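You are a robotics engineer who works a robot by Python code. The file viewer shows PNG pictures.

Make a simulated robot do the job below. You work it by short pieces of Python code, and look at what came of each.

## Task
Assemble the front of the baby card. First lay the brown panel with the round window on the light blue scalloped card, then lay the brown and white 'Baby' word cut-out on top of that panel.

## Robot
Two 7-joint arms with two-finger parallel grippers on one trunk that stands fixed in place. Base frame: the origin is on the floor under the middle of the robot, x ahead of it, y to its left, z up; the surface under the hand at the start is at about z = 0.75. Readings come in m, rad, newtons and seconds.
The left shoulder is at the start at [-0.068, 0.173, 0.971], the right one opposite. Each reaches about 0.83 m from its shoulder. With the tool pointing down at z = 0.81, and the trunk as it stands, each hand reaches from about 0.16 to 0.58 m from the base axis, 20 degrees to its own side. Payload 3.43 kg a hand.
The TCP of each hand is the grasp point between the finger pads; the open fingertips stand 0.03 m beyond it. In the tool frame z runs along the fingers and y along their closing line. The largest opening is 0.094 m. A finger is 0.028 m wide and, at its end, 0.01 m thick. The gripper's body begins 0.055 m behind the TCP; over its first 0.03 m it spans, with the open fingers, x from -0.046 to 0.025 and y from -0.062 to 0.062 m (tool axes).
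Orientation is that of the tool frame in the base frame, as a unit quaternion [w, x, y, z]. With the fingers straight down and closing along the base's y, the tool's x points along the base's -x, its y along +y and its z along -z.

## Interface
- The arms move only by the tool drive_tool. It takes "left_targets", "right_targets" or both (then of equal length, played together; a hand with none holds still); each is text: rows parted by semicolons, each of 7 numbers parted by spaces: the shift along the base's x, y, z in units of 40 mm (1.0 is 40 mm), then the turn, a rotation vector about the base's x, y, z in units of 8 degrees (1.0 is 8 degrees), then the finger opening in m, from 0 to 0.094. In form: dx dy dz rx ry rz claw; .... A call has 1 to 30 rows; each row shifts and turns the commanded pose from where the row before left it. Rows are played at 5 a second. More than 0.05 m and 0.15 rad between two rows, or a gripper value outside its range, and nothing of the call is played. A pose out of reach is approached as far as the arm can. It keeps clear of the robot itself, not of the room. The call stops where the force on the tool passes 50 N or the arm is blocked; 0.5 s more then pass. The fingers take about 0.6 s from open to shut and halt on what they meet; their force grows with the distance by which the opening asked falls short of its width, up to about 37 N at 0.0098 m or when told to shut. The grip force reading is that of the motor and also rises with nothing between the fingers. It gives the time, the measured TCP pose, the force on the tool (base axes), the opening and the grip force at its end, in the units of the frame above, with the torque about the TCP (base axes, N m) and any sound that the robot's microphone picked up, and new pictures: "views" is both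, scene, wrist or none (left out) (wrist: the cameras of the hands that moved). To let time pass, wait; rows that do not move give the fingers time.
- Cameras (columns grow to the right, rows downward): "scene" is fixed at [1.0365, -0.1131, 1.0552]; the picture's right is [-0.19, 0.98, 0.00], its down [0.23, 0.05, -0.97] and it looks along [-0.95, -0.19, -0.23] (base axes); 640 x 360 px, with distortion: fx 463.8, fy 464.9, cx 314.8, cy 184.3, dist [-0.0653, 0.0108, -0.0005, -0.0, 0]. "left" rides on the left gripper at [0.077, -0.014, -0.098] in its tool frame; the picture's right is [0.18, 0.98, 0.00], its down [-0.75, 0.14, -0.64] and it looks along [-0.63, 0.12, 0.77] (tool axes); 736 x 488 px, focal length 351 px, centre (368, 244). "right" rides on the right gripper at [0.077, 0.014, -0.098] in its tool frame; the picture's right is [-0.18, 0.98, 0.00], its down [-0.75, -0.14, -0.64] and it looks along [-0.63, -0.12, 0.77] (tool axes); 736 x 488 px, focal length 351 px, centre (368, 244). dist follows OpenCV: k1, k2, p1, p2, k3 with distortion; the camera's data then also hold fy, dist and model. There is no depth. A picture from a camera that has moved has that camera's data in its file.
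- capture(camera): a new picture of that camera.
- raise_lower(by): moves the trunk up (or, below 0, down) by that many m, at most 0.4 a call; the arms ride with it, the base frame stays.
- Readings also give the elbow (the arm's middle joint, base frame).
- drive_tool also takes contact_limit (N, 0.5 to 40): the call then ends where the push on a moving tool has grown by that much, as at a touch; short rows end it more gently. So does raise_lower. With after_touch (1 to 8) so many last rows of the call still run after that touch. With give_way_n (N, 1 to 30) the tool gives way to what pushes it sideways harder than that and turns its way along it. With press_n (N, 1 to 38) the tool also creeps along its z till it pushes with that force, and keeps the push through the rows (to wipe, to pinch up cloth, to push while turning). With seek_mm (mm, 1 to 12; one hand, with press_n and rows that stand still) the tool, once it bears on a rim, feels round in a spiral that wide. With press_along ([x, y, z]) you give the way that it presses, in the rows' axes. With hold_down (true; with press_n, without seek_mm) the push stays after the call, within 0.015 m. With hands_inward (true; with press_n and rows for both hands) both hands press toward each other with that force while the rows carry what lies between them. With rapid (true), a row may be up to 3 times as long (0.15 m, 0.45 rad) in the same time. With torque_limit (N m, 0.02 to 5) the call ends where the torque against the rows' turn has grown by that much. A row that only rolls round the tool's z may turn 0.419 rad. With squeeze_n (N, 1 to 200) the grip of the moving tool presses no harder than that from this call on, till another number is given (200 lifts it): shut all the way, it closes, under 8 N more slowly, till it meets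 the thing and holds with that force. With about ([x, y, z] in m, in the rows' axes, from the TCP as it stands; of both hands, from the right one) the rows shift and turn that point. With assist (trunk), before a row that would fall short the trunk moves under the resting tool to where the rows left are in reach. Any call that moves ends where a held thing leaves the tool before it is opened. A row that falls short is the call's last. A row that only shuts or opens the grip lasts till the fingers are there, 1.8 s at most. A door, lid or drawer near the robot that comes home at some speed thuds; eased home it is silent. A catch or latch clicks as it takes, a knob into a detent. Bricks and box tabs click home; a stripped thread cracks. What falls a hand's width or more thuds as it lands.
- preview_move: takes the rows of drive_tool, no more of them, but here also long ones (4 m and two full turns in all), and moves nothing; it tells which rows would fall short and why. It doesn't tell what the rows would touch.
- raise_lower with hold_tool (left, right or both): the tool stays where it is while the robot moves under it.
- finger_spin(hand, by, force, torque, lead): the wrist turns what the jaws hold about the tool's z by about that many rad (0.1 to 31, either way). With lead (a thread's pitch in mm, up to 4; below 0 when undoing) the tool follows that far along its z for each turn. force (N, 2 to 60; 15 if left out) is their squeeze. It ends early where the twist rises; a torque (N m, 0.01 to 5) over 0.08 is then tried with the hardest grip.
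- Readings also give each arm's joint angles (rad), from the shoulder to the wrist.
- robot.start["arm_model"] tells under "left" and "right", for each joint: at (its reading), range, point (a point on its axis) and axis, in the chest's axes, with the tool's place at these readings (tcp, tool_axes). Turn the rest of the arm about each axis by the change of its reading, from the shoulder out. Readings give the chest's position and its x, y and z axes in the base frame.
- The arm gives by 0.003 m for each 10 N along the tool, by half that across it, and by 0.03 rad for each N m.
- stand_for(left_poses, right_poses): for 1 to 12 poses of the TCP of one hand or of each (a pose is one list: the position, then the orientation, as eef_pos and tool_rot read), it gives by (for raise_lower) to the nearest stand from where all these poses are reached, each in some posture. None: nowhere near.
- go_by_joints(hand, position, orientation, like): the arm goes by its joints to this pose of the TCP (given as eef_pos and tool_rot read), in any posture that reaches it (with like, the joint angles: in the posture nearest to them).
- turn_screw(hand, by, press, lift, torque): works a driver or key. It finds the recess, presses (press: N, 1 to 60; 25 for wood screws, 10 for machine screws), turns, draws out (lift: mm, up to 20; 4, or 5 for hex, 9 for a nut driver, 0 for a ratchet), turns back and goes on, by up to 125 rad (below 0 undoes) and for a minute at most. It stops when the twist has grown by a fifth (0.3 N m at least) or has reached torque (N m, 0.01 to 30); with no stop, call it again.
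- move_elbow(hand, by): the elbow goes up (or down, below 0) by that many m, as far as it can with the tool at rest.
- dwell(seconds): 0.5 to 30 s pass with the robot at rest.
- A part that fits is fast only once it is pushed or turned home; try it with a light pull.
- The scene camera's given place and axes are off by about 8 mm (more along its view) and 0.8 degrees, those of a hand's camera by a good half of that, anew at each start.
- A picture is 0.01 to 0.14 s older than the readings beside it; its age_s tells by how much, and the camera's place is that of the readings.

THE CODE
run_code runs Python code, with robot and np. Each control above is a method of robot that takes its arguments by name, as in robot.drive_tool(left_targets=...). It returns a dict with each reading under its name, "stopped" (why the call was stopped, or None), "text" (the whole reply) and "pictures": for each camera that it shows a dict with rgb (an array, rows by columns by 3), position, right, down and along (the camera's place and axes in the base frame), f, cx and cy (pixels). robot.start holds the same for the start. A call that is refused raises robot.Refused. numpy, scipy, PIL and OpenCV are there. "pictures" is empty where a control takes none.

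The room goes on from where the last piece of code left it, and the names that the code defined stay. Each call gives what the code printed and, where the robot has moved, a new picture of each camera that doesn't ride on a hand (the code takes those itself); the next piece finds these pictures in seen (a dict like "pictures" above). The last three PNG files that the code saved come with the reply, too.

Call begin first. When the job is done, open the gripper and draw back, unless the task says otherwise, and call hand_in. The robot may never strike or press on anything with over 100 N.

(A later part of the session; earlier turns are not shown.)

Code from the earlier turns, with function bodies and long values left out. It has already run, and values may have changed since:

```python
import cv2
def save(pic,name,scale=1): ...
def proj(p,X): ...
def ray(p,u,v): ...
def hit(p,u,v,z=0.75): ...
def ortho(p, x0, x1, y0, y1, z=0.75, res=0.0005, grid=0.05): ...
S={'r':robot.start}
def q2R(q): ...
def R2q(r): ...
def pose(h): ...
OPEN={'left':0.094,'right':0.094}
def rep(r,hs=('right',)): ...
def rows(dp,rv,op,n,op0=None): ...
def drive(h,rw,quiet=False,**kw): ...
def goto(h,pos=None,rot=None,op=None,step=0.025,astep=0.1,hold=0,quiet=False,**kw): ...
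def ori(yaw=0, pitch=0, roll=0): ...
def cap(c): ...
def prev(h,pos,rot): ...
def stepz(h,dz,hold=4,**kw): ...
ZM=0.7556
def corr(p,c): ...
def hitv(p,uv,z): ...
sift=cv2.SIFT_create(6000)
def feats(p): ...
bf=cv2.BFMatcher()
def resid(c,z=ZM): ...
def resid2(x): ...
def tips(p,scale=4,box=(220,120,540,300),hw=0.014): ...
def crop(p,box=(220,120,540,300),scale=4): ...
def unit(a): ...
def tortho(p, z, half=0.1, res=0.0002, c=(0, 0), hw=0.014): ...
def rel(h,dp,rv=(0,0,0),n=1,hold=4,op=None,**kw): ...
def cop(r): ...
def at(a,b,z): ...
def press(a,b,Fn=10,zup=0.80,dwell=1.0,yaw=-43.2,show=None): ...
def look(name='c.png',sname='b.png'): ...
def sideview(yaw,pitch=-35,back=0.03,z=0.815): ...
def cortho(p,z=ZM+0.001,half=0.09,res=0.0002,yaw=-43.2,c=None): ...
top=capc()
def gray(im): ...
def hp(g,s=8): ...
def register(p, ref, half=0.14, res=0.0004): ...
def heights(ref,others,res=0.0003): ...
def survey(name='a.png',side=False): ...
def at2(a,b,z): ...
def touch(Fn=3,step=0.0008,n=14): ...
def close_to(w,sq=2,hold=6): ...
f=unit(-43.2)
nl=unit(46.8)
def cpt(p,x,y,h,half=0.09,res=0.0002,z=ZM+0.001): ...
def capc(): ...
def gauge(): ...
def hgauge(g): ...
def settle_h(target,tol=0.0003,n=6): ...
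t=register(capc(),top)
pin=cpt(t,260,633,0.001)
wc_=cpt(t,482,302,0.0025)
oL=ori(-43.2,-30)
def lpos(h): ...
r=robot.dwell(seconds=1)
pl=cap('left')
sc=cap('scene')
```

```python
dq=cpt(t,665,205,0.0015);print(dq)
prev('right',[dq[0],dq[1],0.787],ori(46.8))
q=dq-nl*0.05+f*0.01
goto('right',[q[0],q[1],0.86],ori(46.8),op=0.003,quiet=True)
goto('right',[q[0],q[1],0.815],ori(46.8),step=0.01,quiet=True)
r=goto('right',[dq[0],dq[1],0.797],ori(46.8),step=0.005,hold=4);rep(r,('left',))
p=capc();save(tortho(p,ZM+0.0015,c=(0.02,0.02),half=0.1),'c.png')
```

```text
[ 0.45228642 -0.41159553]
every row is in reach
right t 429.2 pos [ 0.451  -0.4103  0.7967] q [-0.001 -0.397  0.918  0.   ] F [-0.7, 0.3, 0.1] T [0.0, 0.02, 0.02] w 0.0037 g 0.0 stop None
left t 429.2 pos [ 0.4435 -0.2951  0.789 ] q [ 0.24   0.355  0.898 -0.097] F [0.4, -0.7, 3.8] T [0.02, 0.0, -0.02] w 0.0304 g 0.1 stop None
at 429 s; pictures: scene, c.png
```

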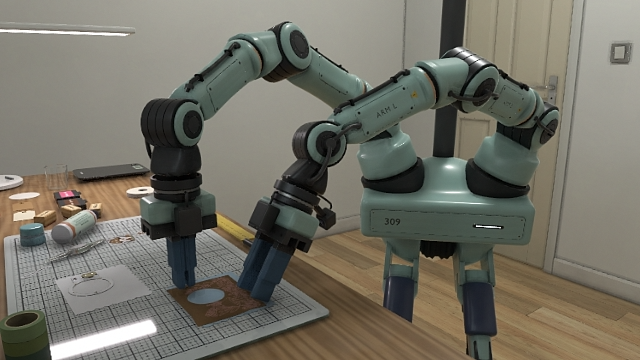

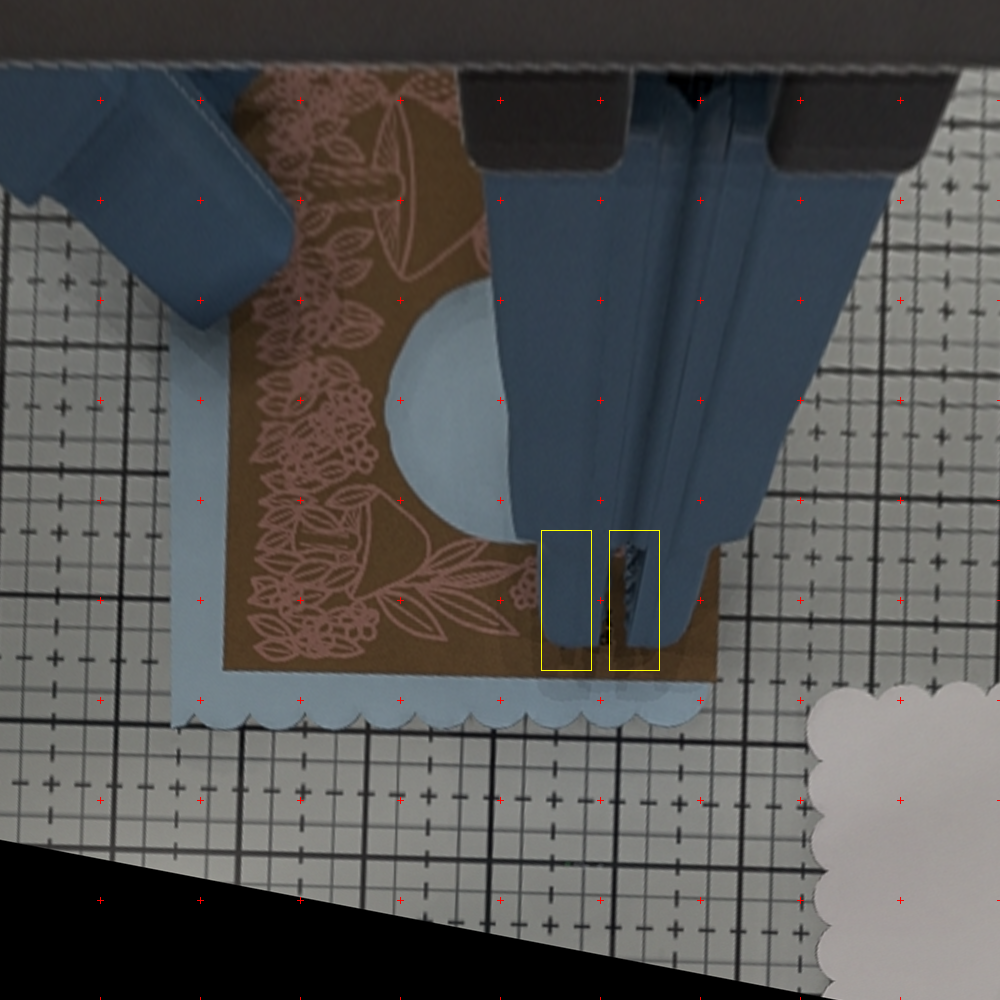

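```python
stepz('left',-0.0007,hold=3)
d=nl*0.002
r=rel('right',[d[0],d[1],-0.008],n=5,hold=3)
r=drive('right',rows([0,0,0],[0,0,0],OPEN['right'],10),press_n=2)
d=-nl*0.02
r=drive('right',rows([d[0],d[1],0],[0,0,0],OPEN['right'],14)+rows([0,0,0],[0,0,0],OPEN['right'],3),press_n=2);rep(r,('left',))
p=capc();save(tortho(p,ZM+0.0015,c=(0.02,0.02),half=0.1),'c.png')
pl=cap('left');save(np.rot90(pl['rgb'],2),'a.png',2)
```

```text
left t 430.1 pos [ 0.443  -0.2954  0.7898] q [ 0.241  0.355  0.898 -0.097] F [0.1, 0.4, 6.2] T [0.04, 0.01, 0.0] w 0.0304 g 0.0 stop None
right t 432.2 pos [ 0.4507 -0.4097  0.7886] q [ 0.    -0.397  0.918  0.   ] F [0.2, 0.2, 0.5] T [-0.01, 0.0, -0.02] w 0.0039 g 0.0 stop None
right t 435.7 pos [ 0.4508 -0.4094  0.788 ] q [ 0.002 -0.397  0.918 -0.003] F [-0.6, 0.2, 2.7] T [0.0, 0.02, 0.03] w 0.0 g 21.0 stop None
right t 440.3 pos [ 0.4382 -0.4242  0.7868] q [ 0.002 -0.397  0.918 -0.002] F [-0.4, 0.5, 3.1] T [0.06, 0.01, 0.02] w 0.0013 g 0.7 stop None
left t 440.3 pos [ 0.4429 -0.2959  0.7897] q [ 0.241  0.356  0.898 -0.098] F [-0.1, 0.0, 7.1] T [0.0, -0.04, -0.02] w 0.0302 g 0.0 stop None
at 441 s; pictures: scene, c.png, a.png
```

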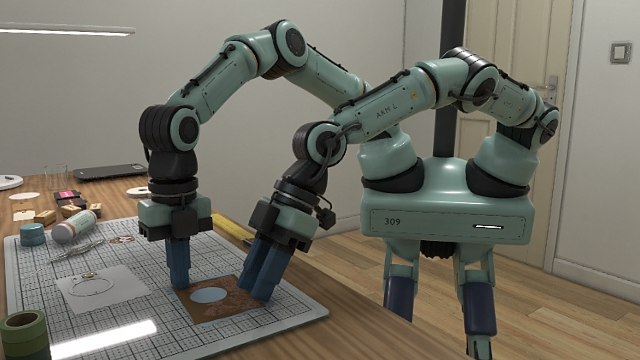

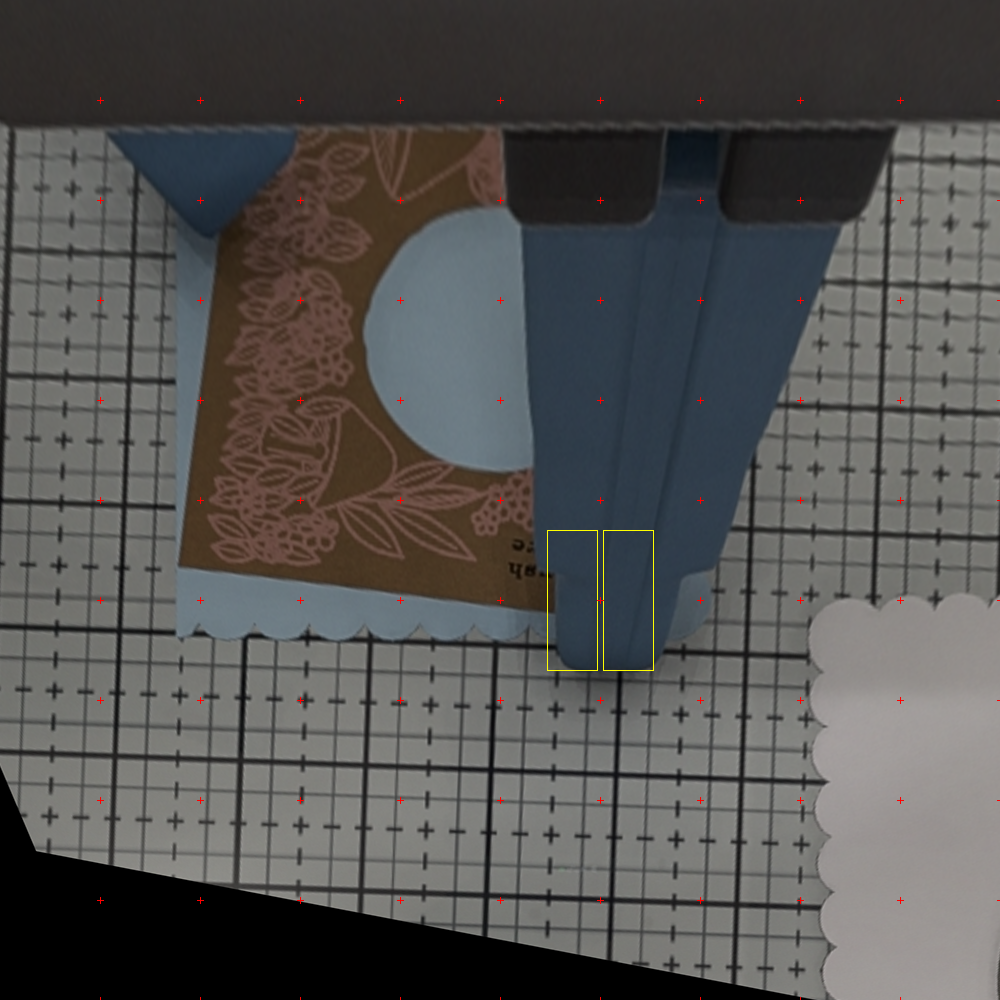

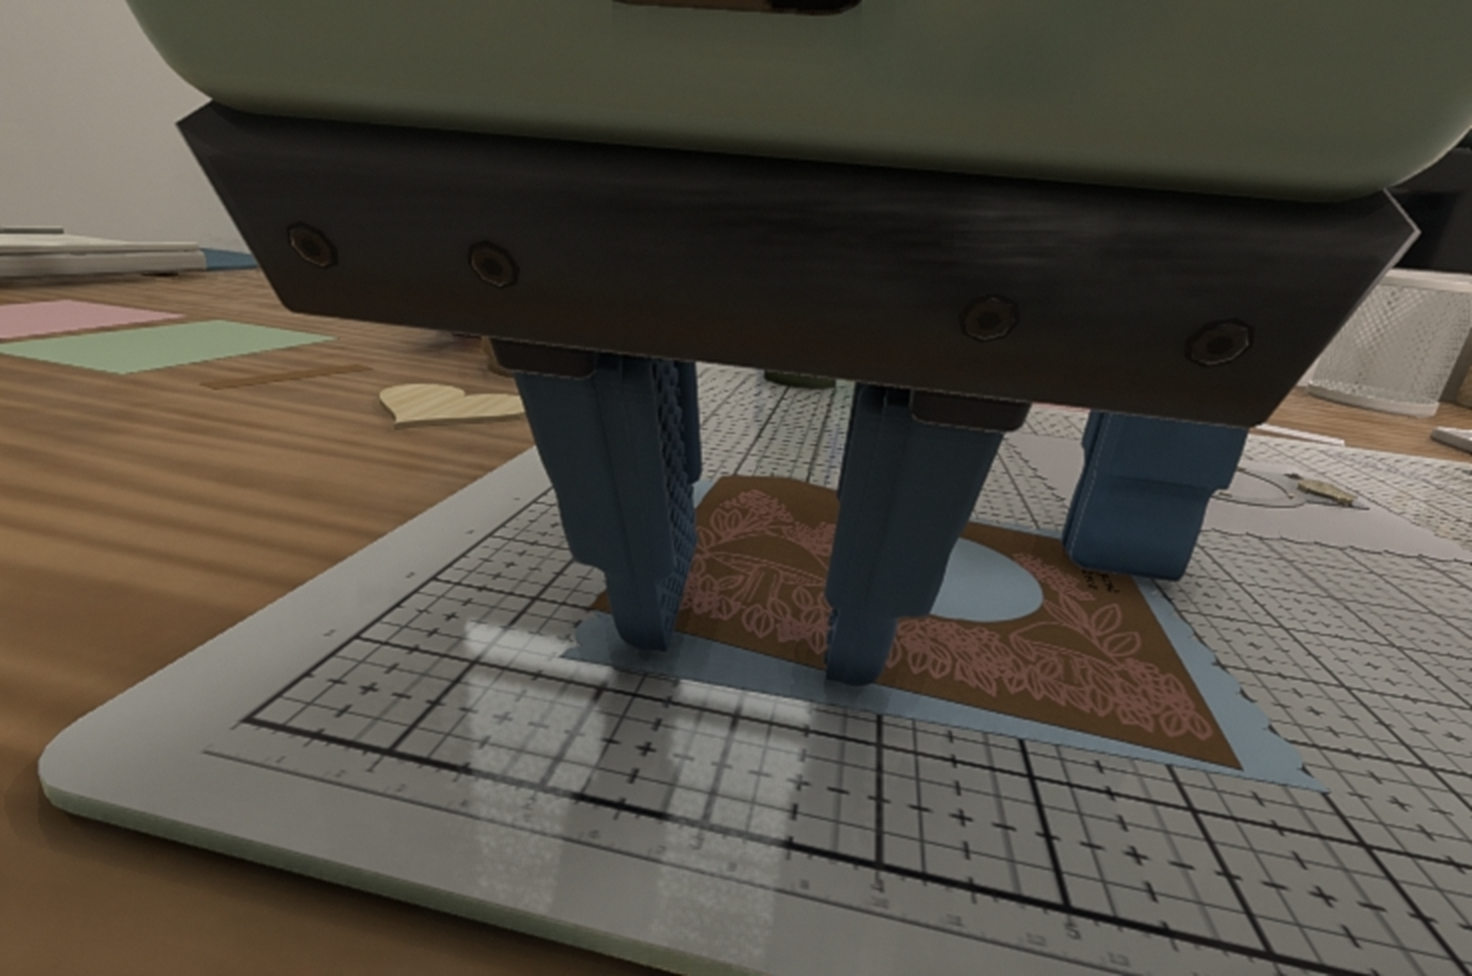

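```python
r=rel('right',[0,0,0.003],n=2,hold=2)
r=rel('right',[0,0,0.02],n=4,hold=3,op=0.006)
pl2=cap('left');save(np.rot90(crop(pl2,(300,120,520,270),6),2),'a.png')
sc=cap('scene');save(crop(sc,(150,250,300,340),8),'b.png')
```

```text
right t 441.8 pos [ 0.4372 -0.4242  0.7899] q [ 0.001 -0.4    0.917 -0.001] F [-0.9, 0.3, -0.5] T [-0.04, 0.01, 0.02] w 0.0041 g 0.0 stop None
right t 443.3 pos [ 0.4377 -0.4251  0.8087] q [ 0.001 -0.4    0.917 -0.002] F [-0.6, -0.2, 0.6] T [0.01, -0.02, 0.01] w 0.0061 g 0.0 stop None
at 443 s; pictures: scene, a.png, b.png
```

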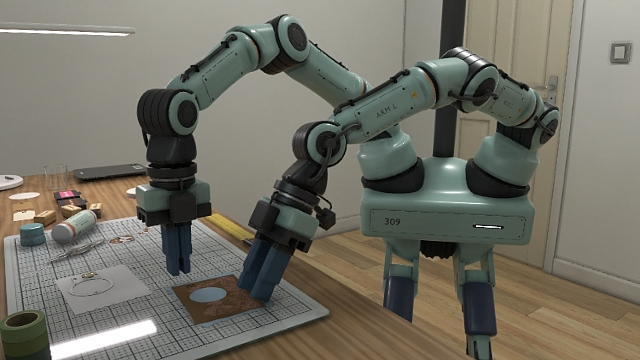

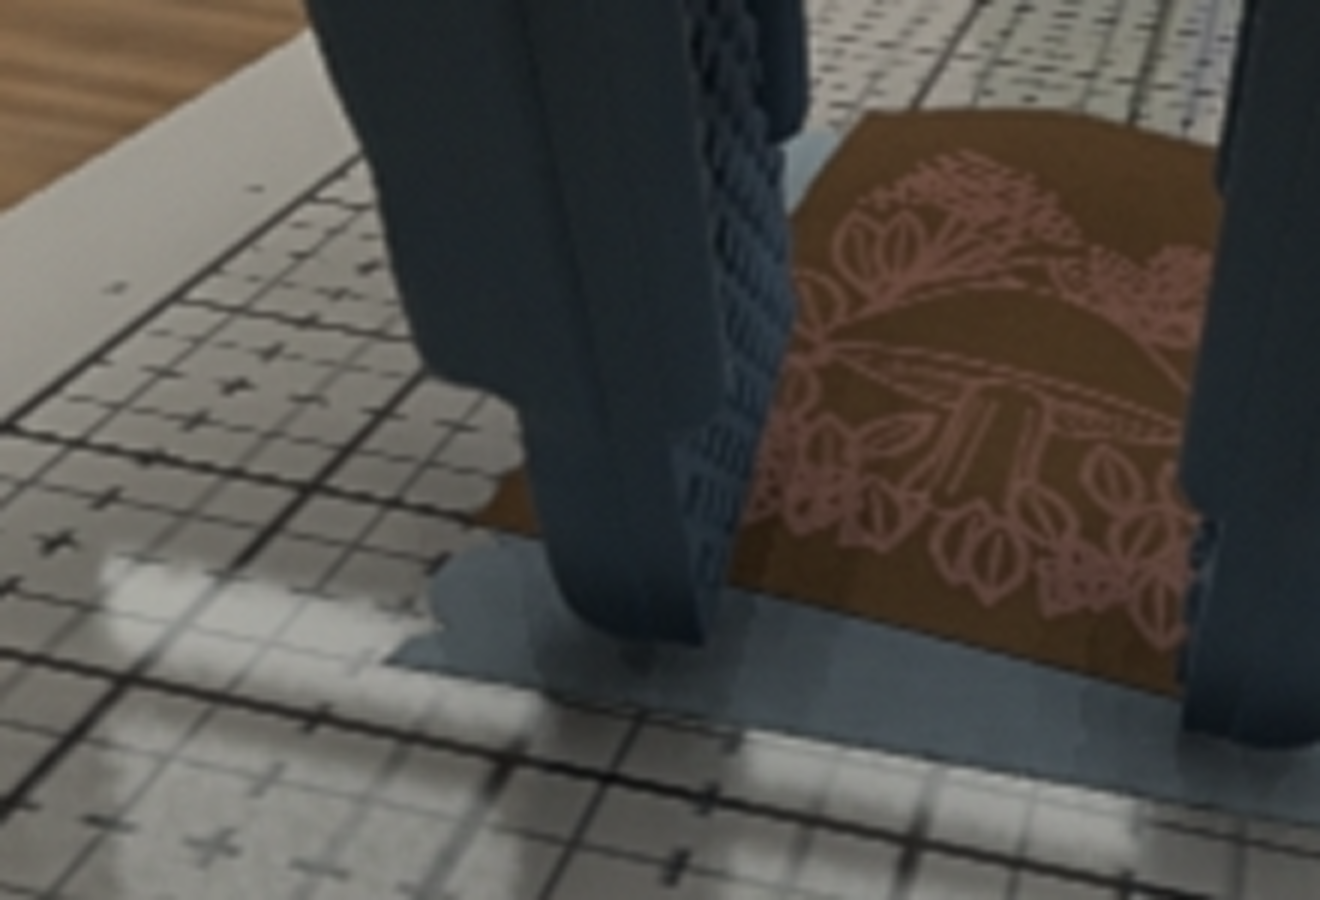

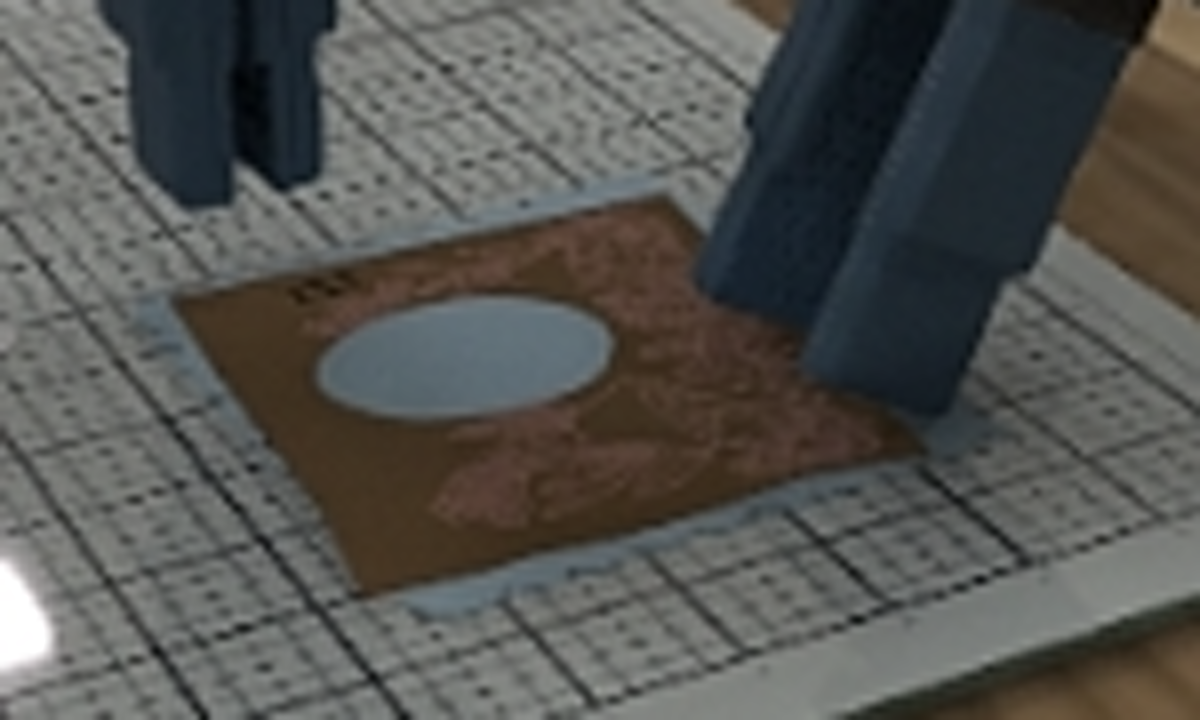

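```python
t_prev=t
rel('left',[0,0,0.008],n=4,hold=2,quiet=True)
goto('left',lpos(0.05),oL,step=0.01,quiet=True)
LPARK=np.array([0.36,-0.05,0.93])
goto('left',LPARK,oL,quiet=True)
goto('right',at(-0.01,-0.06,0.85),ori(-43.2),op=0.094,quiet=True)
t,a=survey('b.png')
def rigid(pa,pb):
    I0=cortho(pa,ZM+0.003);I1=cortho(pb,ZM+0.003)
    def ft(I):
        m=((I[...,0].astype(int)-I[...,2])>18).astype(np.uint8);m=cv2.erode(m,np.ones((15,15),np.uint8))
        return sift.detectAndCompute(cv2.createCLAHE(3,(6,6)).apply(I[...,2].copy()),m*255)
    k0,d0=ft(I0);k1,d1=ft(I1)
    m=[x for x,y in bf.knnMatch(d0,d1,k=2) if x.distance<0.75*y.distance]
    H,inl=cv2.estimateAffinePartial2D(np.float32([k0[x.queryIdx].pt for x in m]),np.float32([k1[x.trainIdx].pt for x in m]),ransacReprojThreshold=2)
    th=np.arctan2(H[1,0],H[0,0]);Rm=np.array([[np.cos(th),-np.sin(th)],[np.sin(th),np.cos(th)]])
    c=np.array([430,400.]);tt=H@np.r_[c,1]-Rm@c
    print('n',inl.sum(),'turn',np.degrees(th),'pivot px',np.linalg.solve(np.eye(2)-Rm,tt))
rigid(t_prev,t)
save(np.hstack([cortho(t_prev),cortho(t)]),'a.png')
```

```text
reg n 316 med 0.02 [-1.4  0.4  0.7 -4.3  0.2  0.2]
reg n 291 med 0.05 [ 0.4  0.8 -1.1 -0.   0.1 -0.3]
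n 850 turn 4.33787685327177 pivot px [156.82984123 466.19322978]
at 458 s; pictures: scene, b.png, c.png, a.png
```

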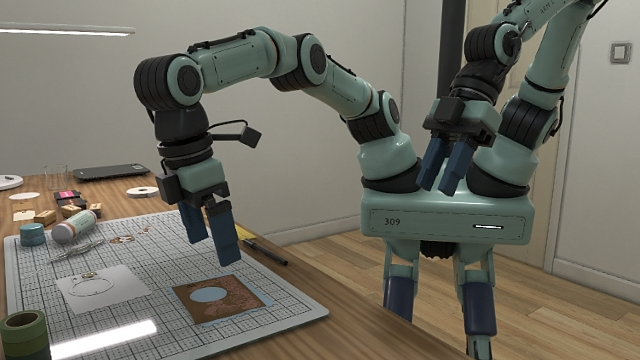

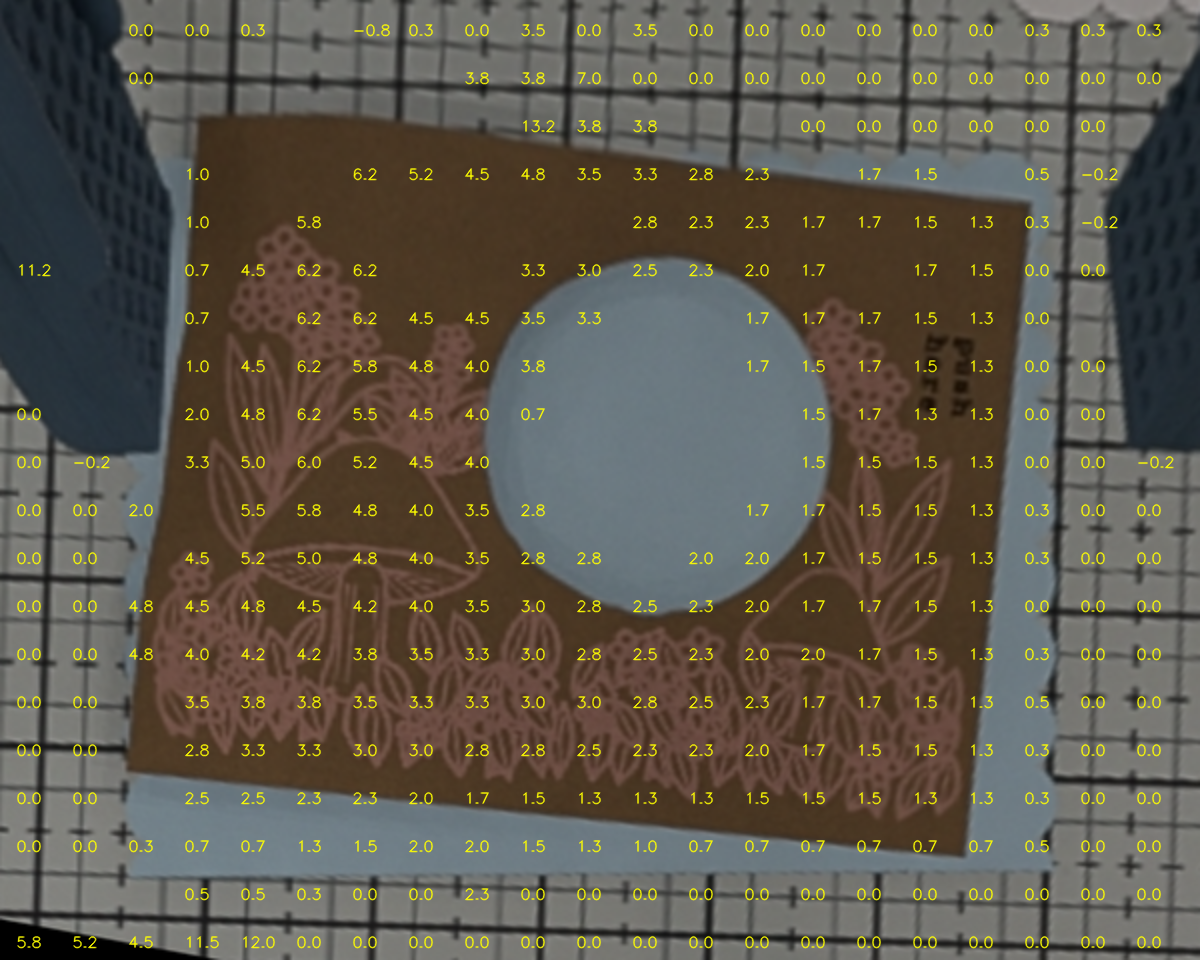

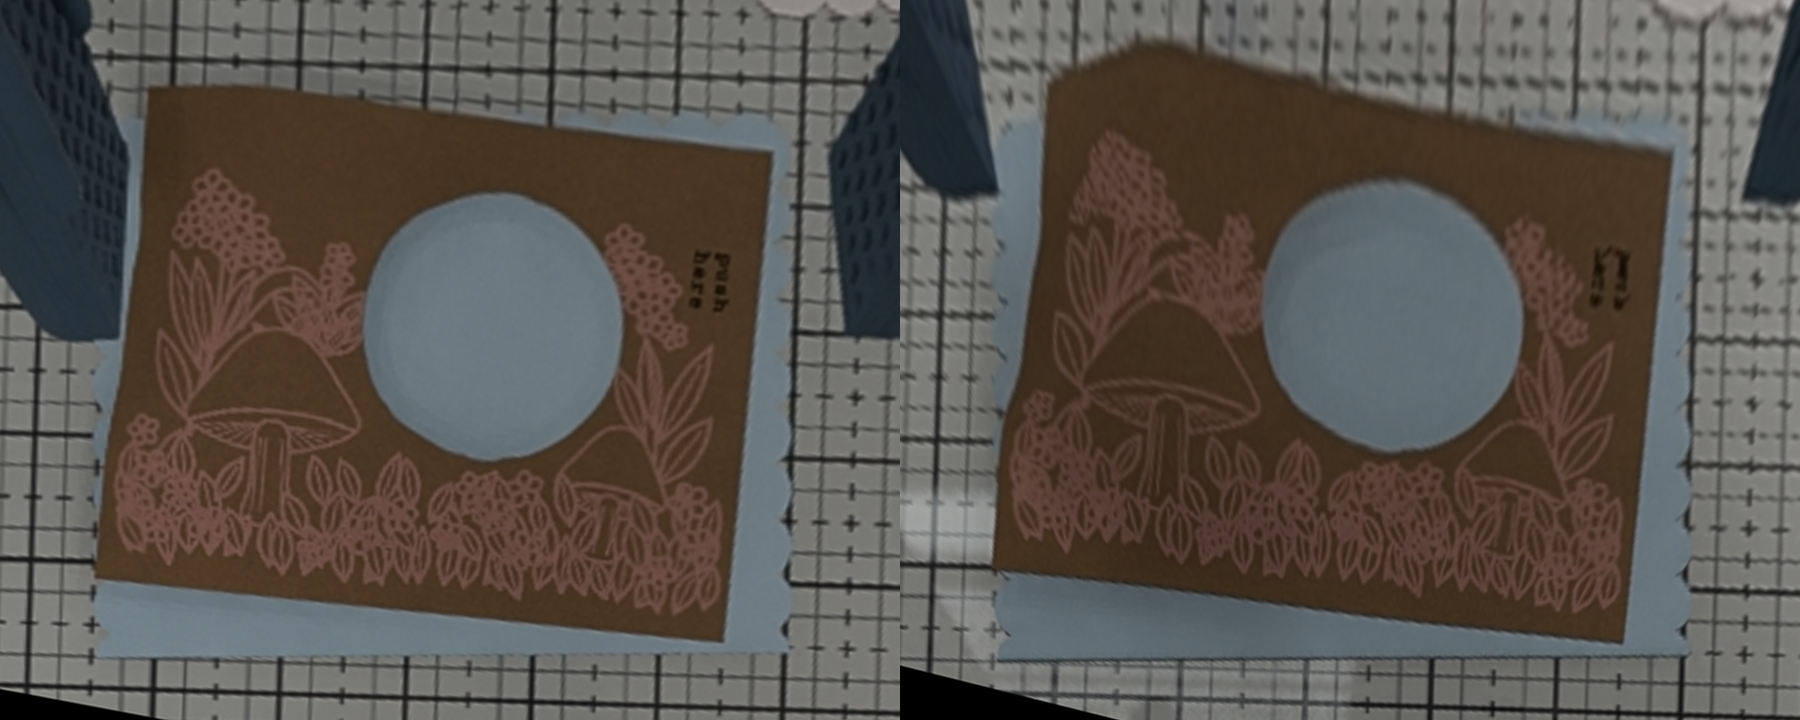

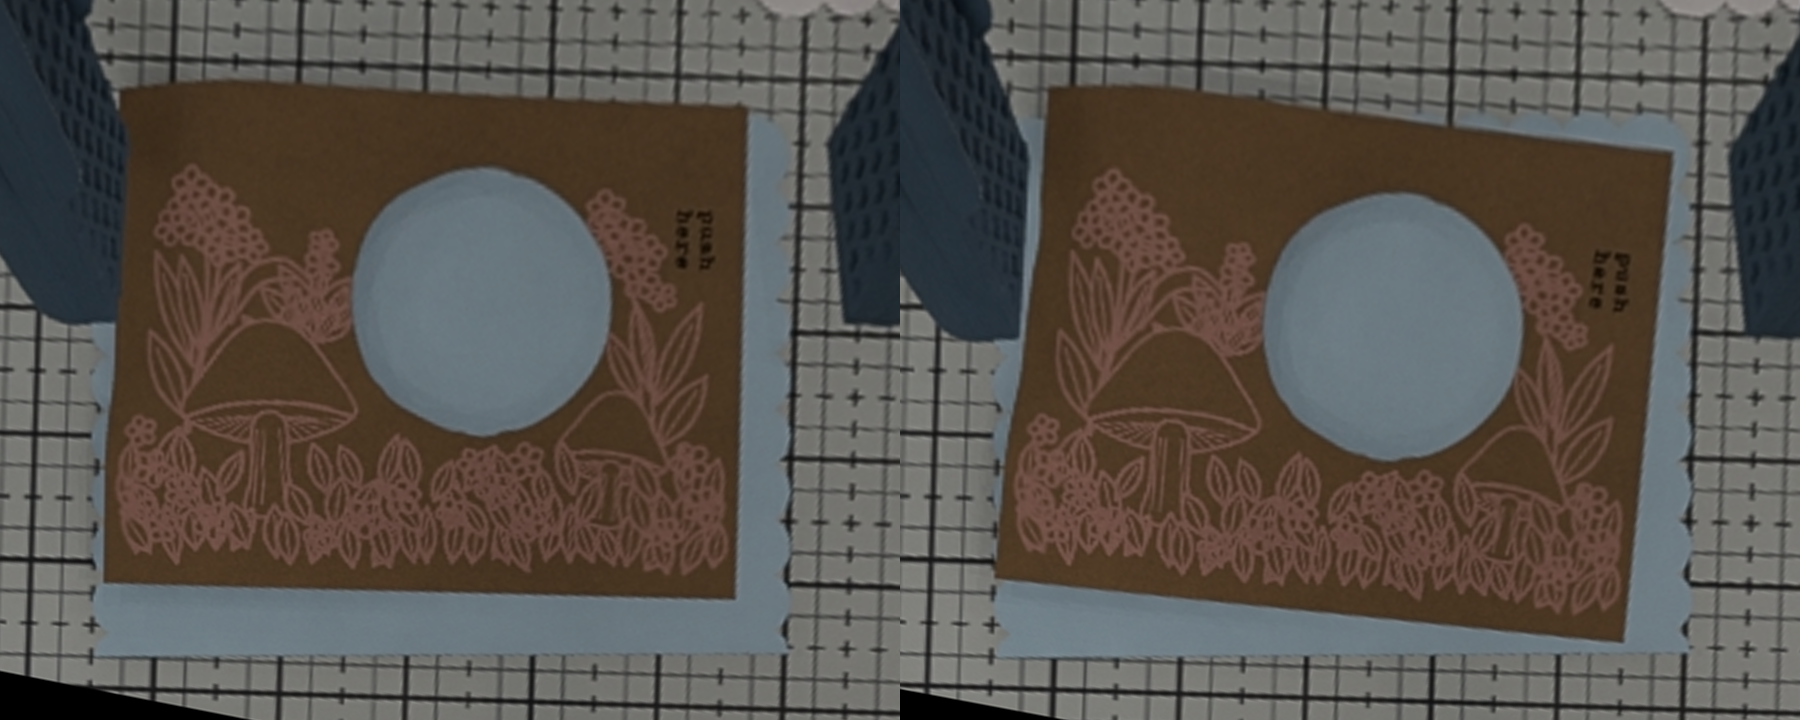

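```python
pin=cpt(t,228,636,0.001);wc_=cpt(t,493,326,0.0025);print(pin,wc_)
goto('right',[wc_[0]-0.03,wc_[1]-0.09,0.87],ori(0),op=0.010,quiet=True)
goto('right',[wc_[0]-0.02,wc_[1]-0.07,0.85],ori(46.8),quiet=True)
oL=ori(-43.2,-42)
goto('left',lpos(0.10),oL,op=0.02,quiet=True)
r=goto('left',lpos(0.04),oL,step=0.012,hold=2,quiet=True)
r=goto('left',lpos(0.010),oL,step=0.006,hold=4,quiet=True)
r=rel('left',[0,0,-0.006],n=4,hold=3)
for i in range(14):
    r=stepz('left',-0.0008,hold=4,quiet=True)
    if r['left_contact_force'][2]>4.5: break
r=robot.dwell(seconds=1);S['r']=r;rep(r,('left',))
pl=cap('left');save(np.rot90(pl['rgb'],2),'a.png',2)
sc=cap('scene');save(crop(sc,(150,220,330,340),7),'b.png')
```

```text
[ 0.44933538 -0.28910899] [ 0.45801405 -0.3697826 ]
left t 471.0 pos [ 0.4425 -0.2822  0.7906] q [ 0.335  0.346  0.866 -0.133] F [-0.7, 0.3, 0.6] T [0.01, -0.05, 0.03] w 0.02 g 0.0 stop None
left t 477.6 pos [ 0.441  -0.2822  0.7871] q [ 0.334  0.346  0.866 -0.132] F [-2.4, 1.8, 6.9] T [-0.08, 0.0, -0.04] w 0.0203 g 0.1 stop None
at 478 s; pictures: scene, a.png, b.png
```

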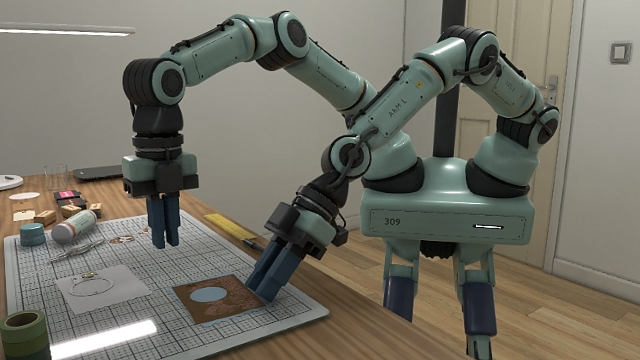

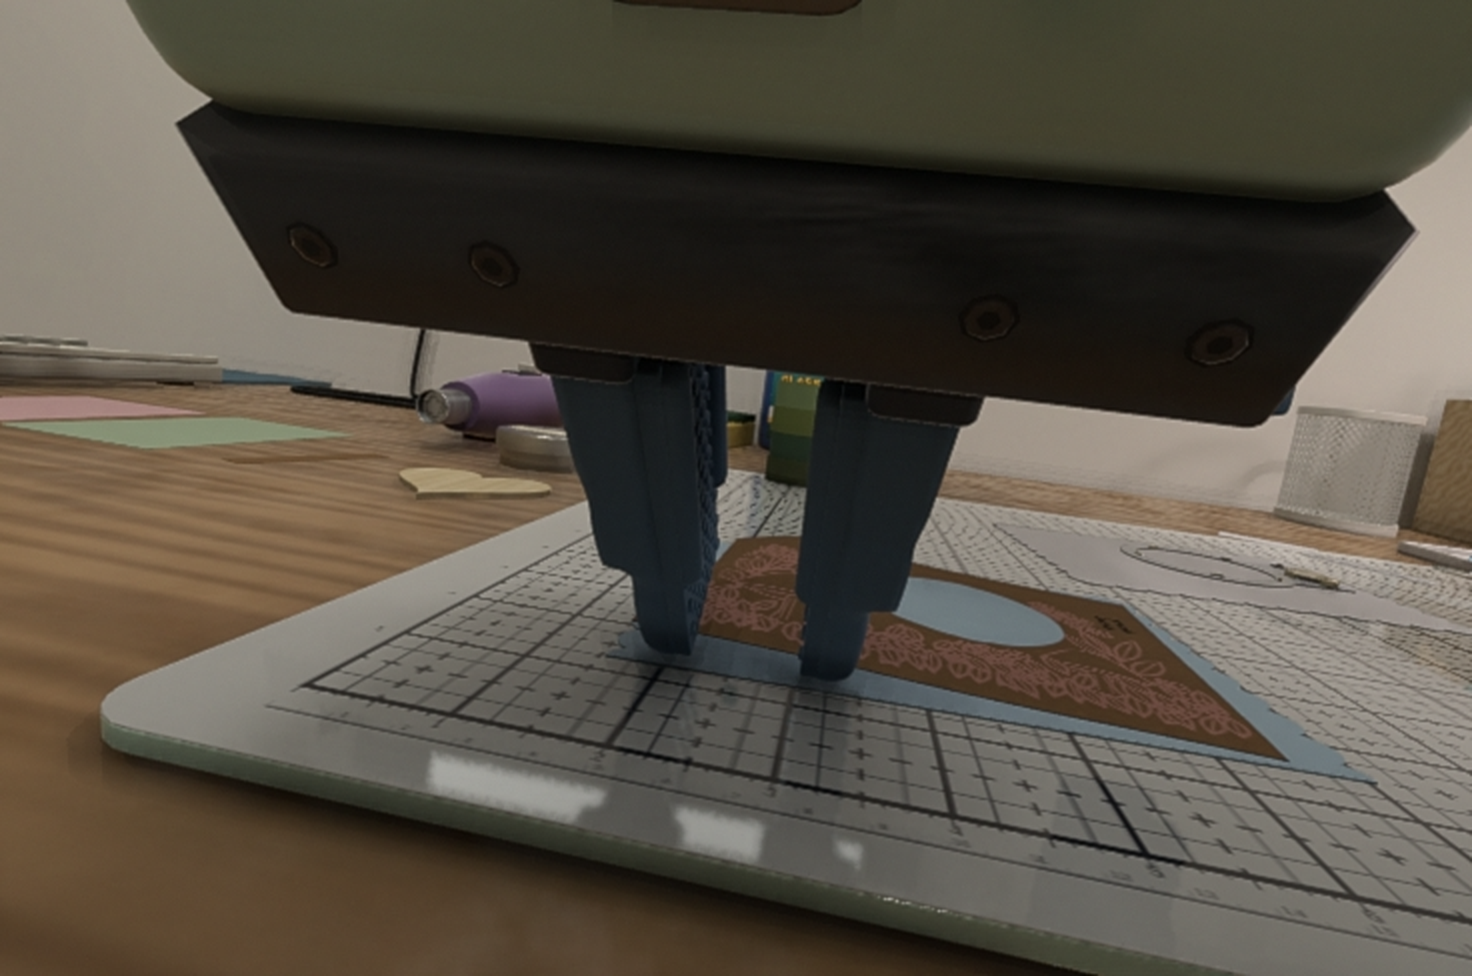

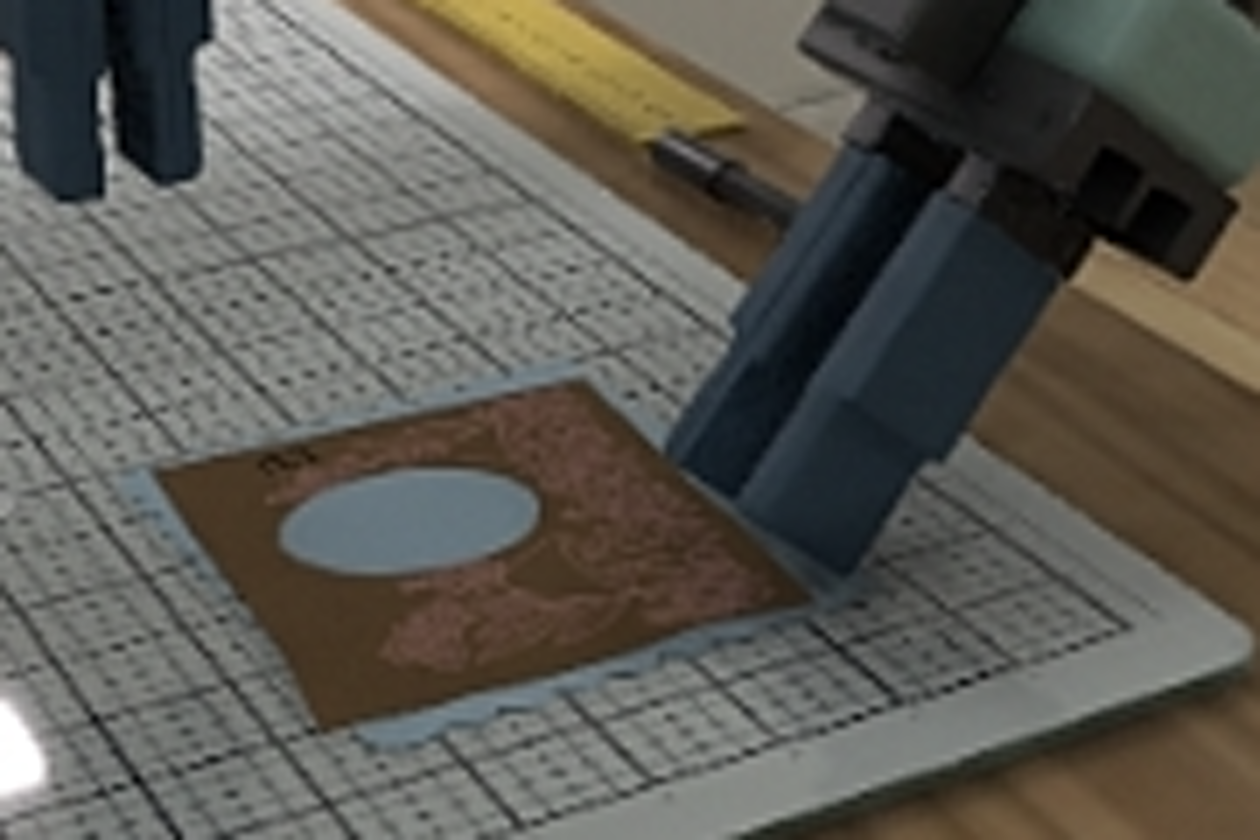

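```python
prev('right',[wc_[0],wc_[1],0.787],ori(46.8))
q=wc_-nl*0.03
goto('right',[q[0],q[1],0.81],ori(46.8),step=0.01,quiet=True)
r=goto('right',[wc_[0],wc_[1],0.795],ori(46.8),step=0.005,hold=4,quiet=True)
r=rel('right',[0,0,-0.006],n=4,hold=3)
for i in range(10):
    r=stepz('right',-0.0006,hold=8,quiet=True)
    if r['right_contact_force'][2]>1.3: break
rep(r)
p=capc();save(tortho(p,ZM+0.0015,c=(0.0,0.02),half=0.1),'b.png')
d=-nl*0.022
r=rel('right',[d[0],d[1],0],n=14,hold=4);rep(r,('left',))
p=capc();save(tortho(p,ZM+0.0015,c=(0.0,0.02),half=0.1),'c.png')
pl=cap('left');save(np.rot90(pl['rgb'],2),'a.png',2)
```

```text
every row is in reach
right t 483.3 pos [ 0.4575 -0.3681  0.7869] q [ 0.    -0.396  0.918 -0.001] F [0.8, 0.0, 0.7] T [-0.01, 0.03, 0.02] w 0.0098 g 0.1 stop None
right t 489.0 pos [ 0.4571 -0.3697  0.7872] q [-0.001 -0.396  0.918  0.003] F [0.4, -1.6, 4.0] T [-0.08, 0.06, 0.02] w 0.0098 g 0.0 stop None
right t 493.6 pos [ 0.4422 -0.3821  0.7871] q [ 0.    -0.396  0.918  0.003] F [2.1, 1.3, 3.9] T [0.02, 0.07, -0.03] w 0.0098 g 0.0 stop None
left t 493.6 pos [ 0.4409 -0.2825  0.787 ] q [ 0.334  0.347  0.866 -0.133] F [-0.5, -0.1, 3.7] T [-0.05, 0.0, -0.03] w 0.0203 g 0.5 stop None
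at 494 s; pictures: scene, b.png, c.png, a.png
```

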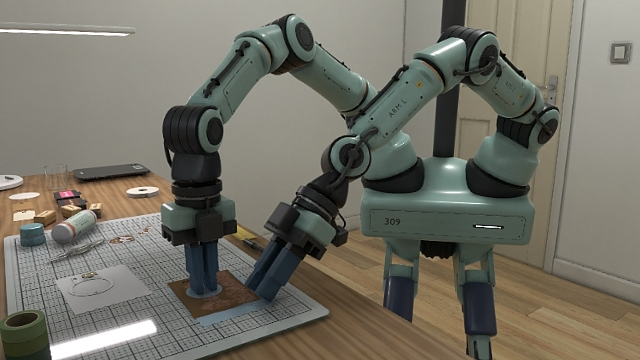

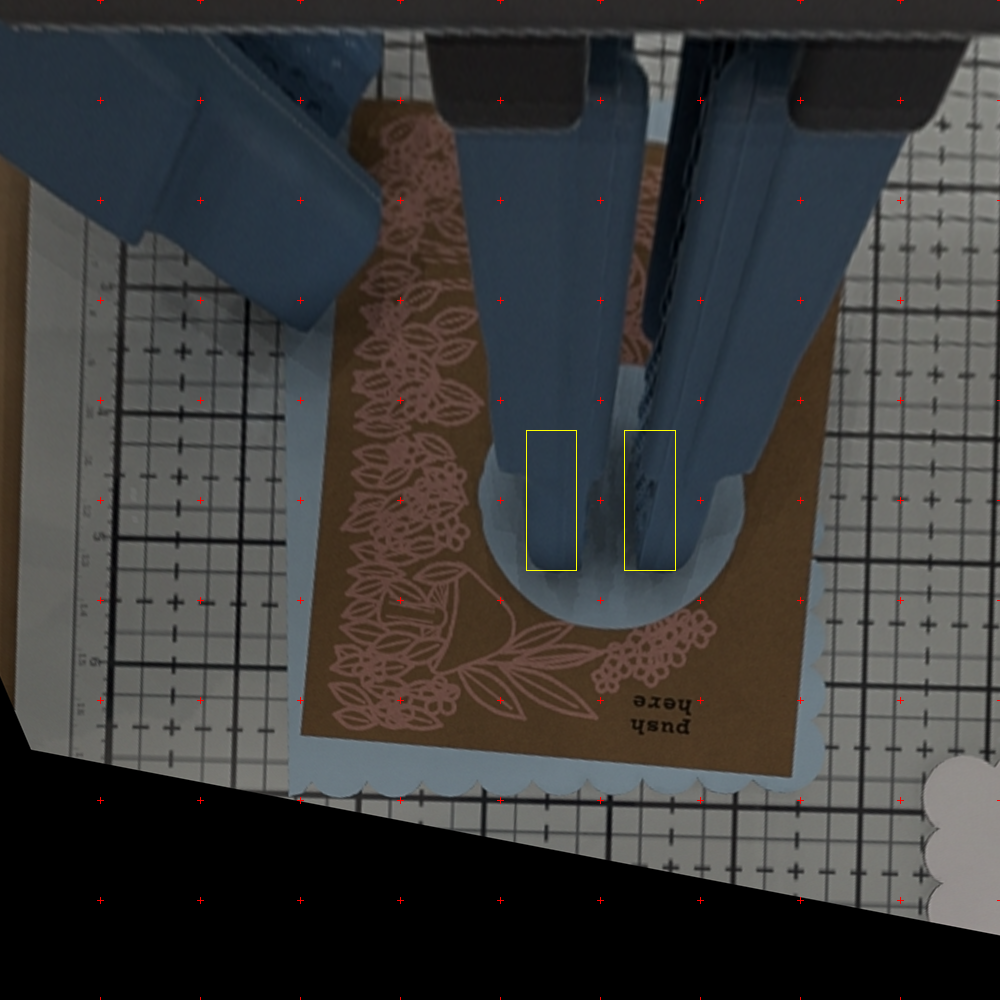

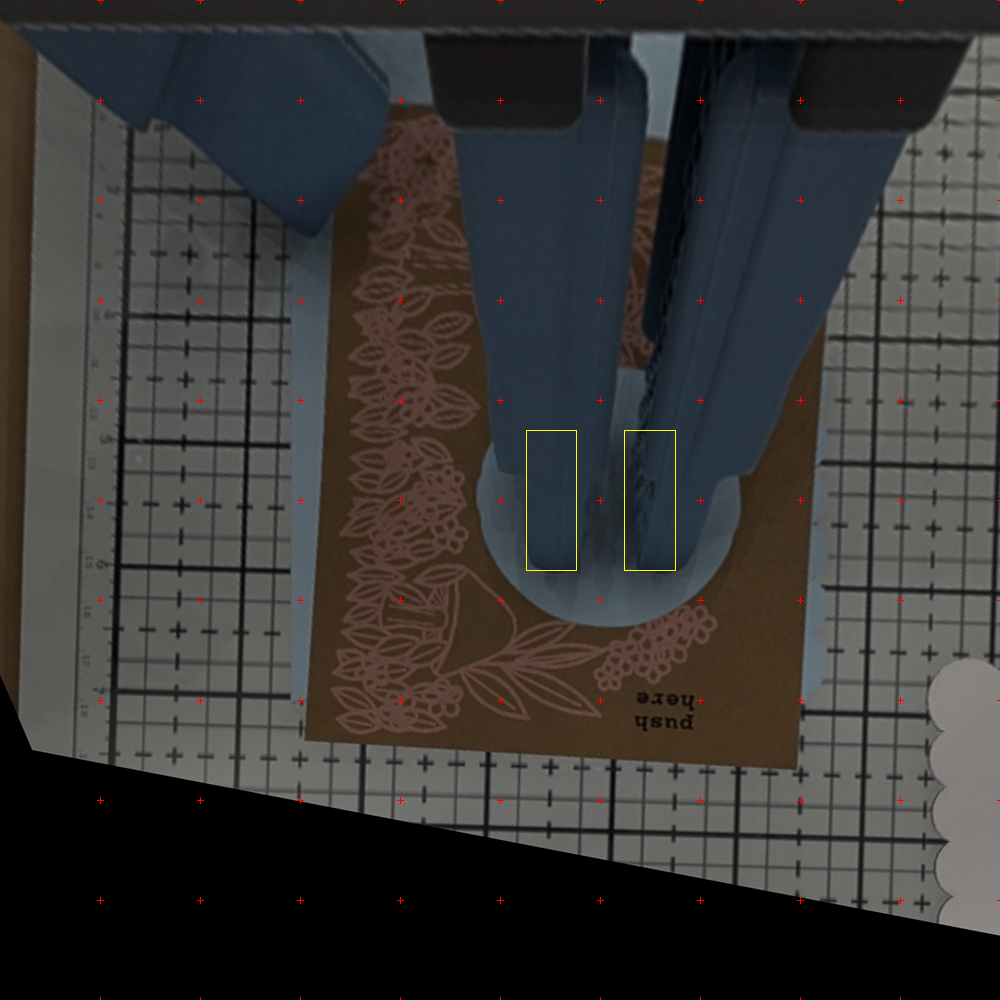

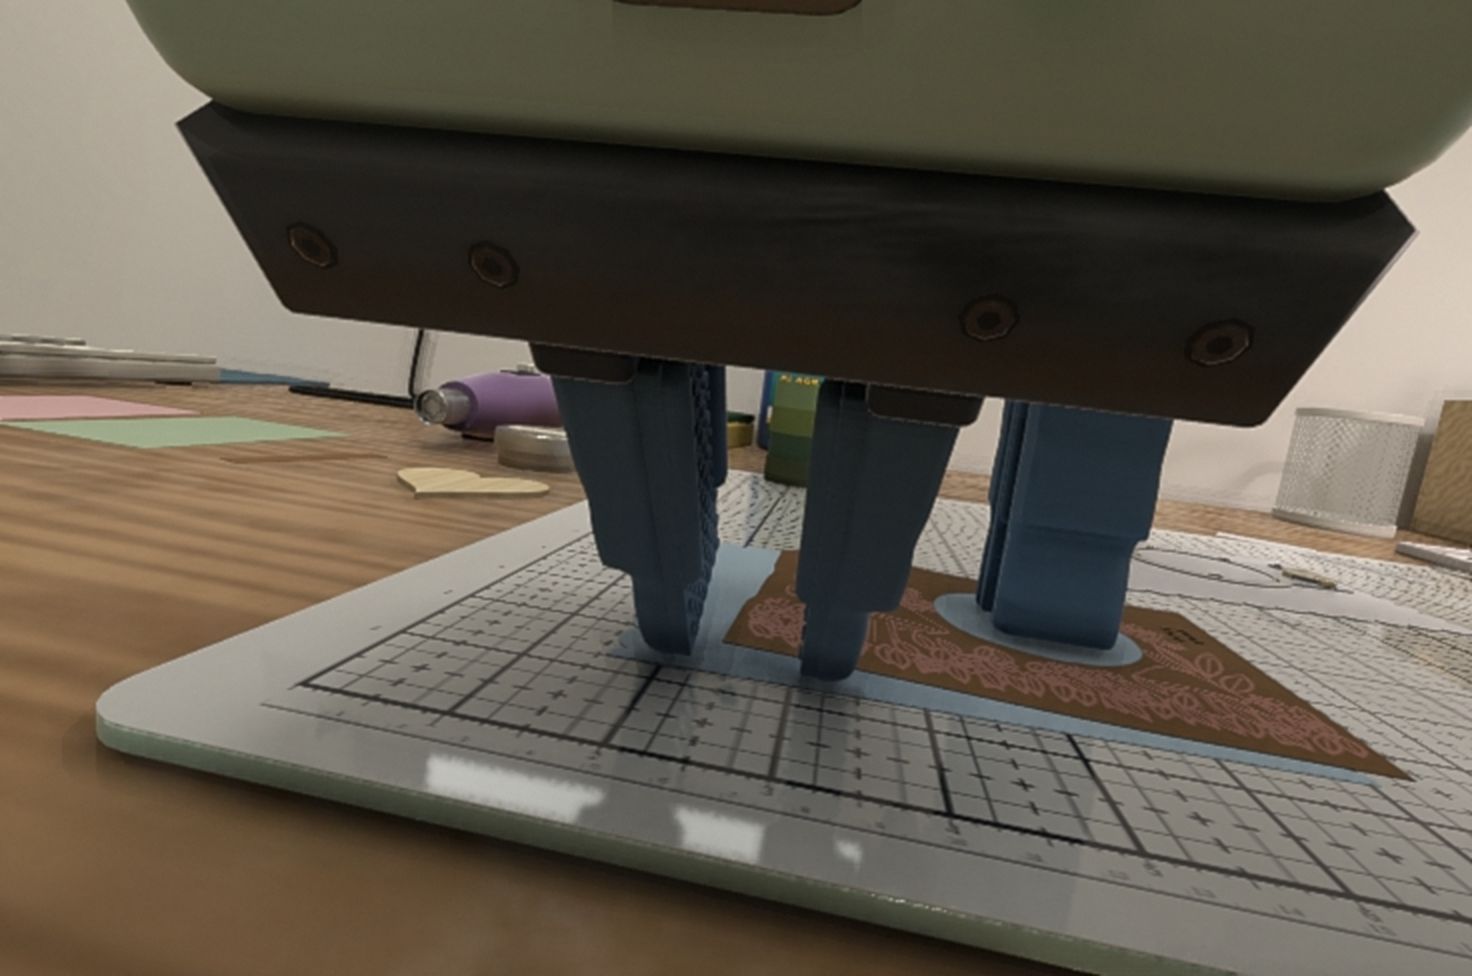

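```python
stepz('left',-0.0012,hold=3)
d=-nl*0.05-f*0.002
r=drive('right',rows([d[0],d[1],0],[0,0,0],OPEN['right'],24)+rows([0,0,0],[0,0,0],OPEN['right'],3),press_n=3);rep(r,('left',))
p=capc();save(tortho(p,ZM+0.0015,c=(0.0,0.02),half=0.1),'c.png')
pl=cap('left');save(np.rot90(pl['rgb'],2),'a.png',2)
```

```text
left t 499.1 pos [ 0.4409 -0.2826  0.787 ] q [ 0.334  0.347  0.866 -0.133] F [-1.2, 0.2, 3.9] T [-0.06, -0.01, -0.05] w 0.0203 g 0.0 stop None
right t 504.8 pos [ 0.4055 -0.4199  0.7859] q [ 0.    -0.397  0.918  0.002] F [0.6, 1.7, 1.8] T [0.07, 0.0, 0.01] w 0.0098 g 0.1 stop None
left t 504.8 pos [ 0.4411 -0.2824  0.787 ] q [ 0.334  0.347  0.866 -0.133] F [-0.9, -0.3, 5.3] T [-0.06, -0.01, -0.05] w 0.0203 g 0.5 stop None
at 505 s; pictures: scene, c.png, a.png
```

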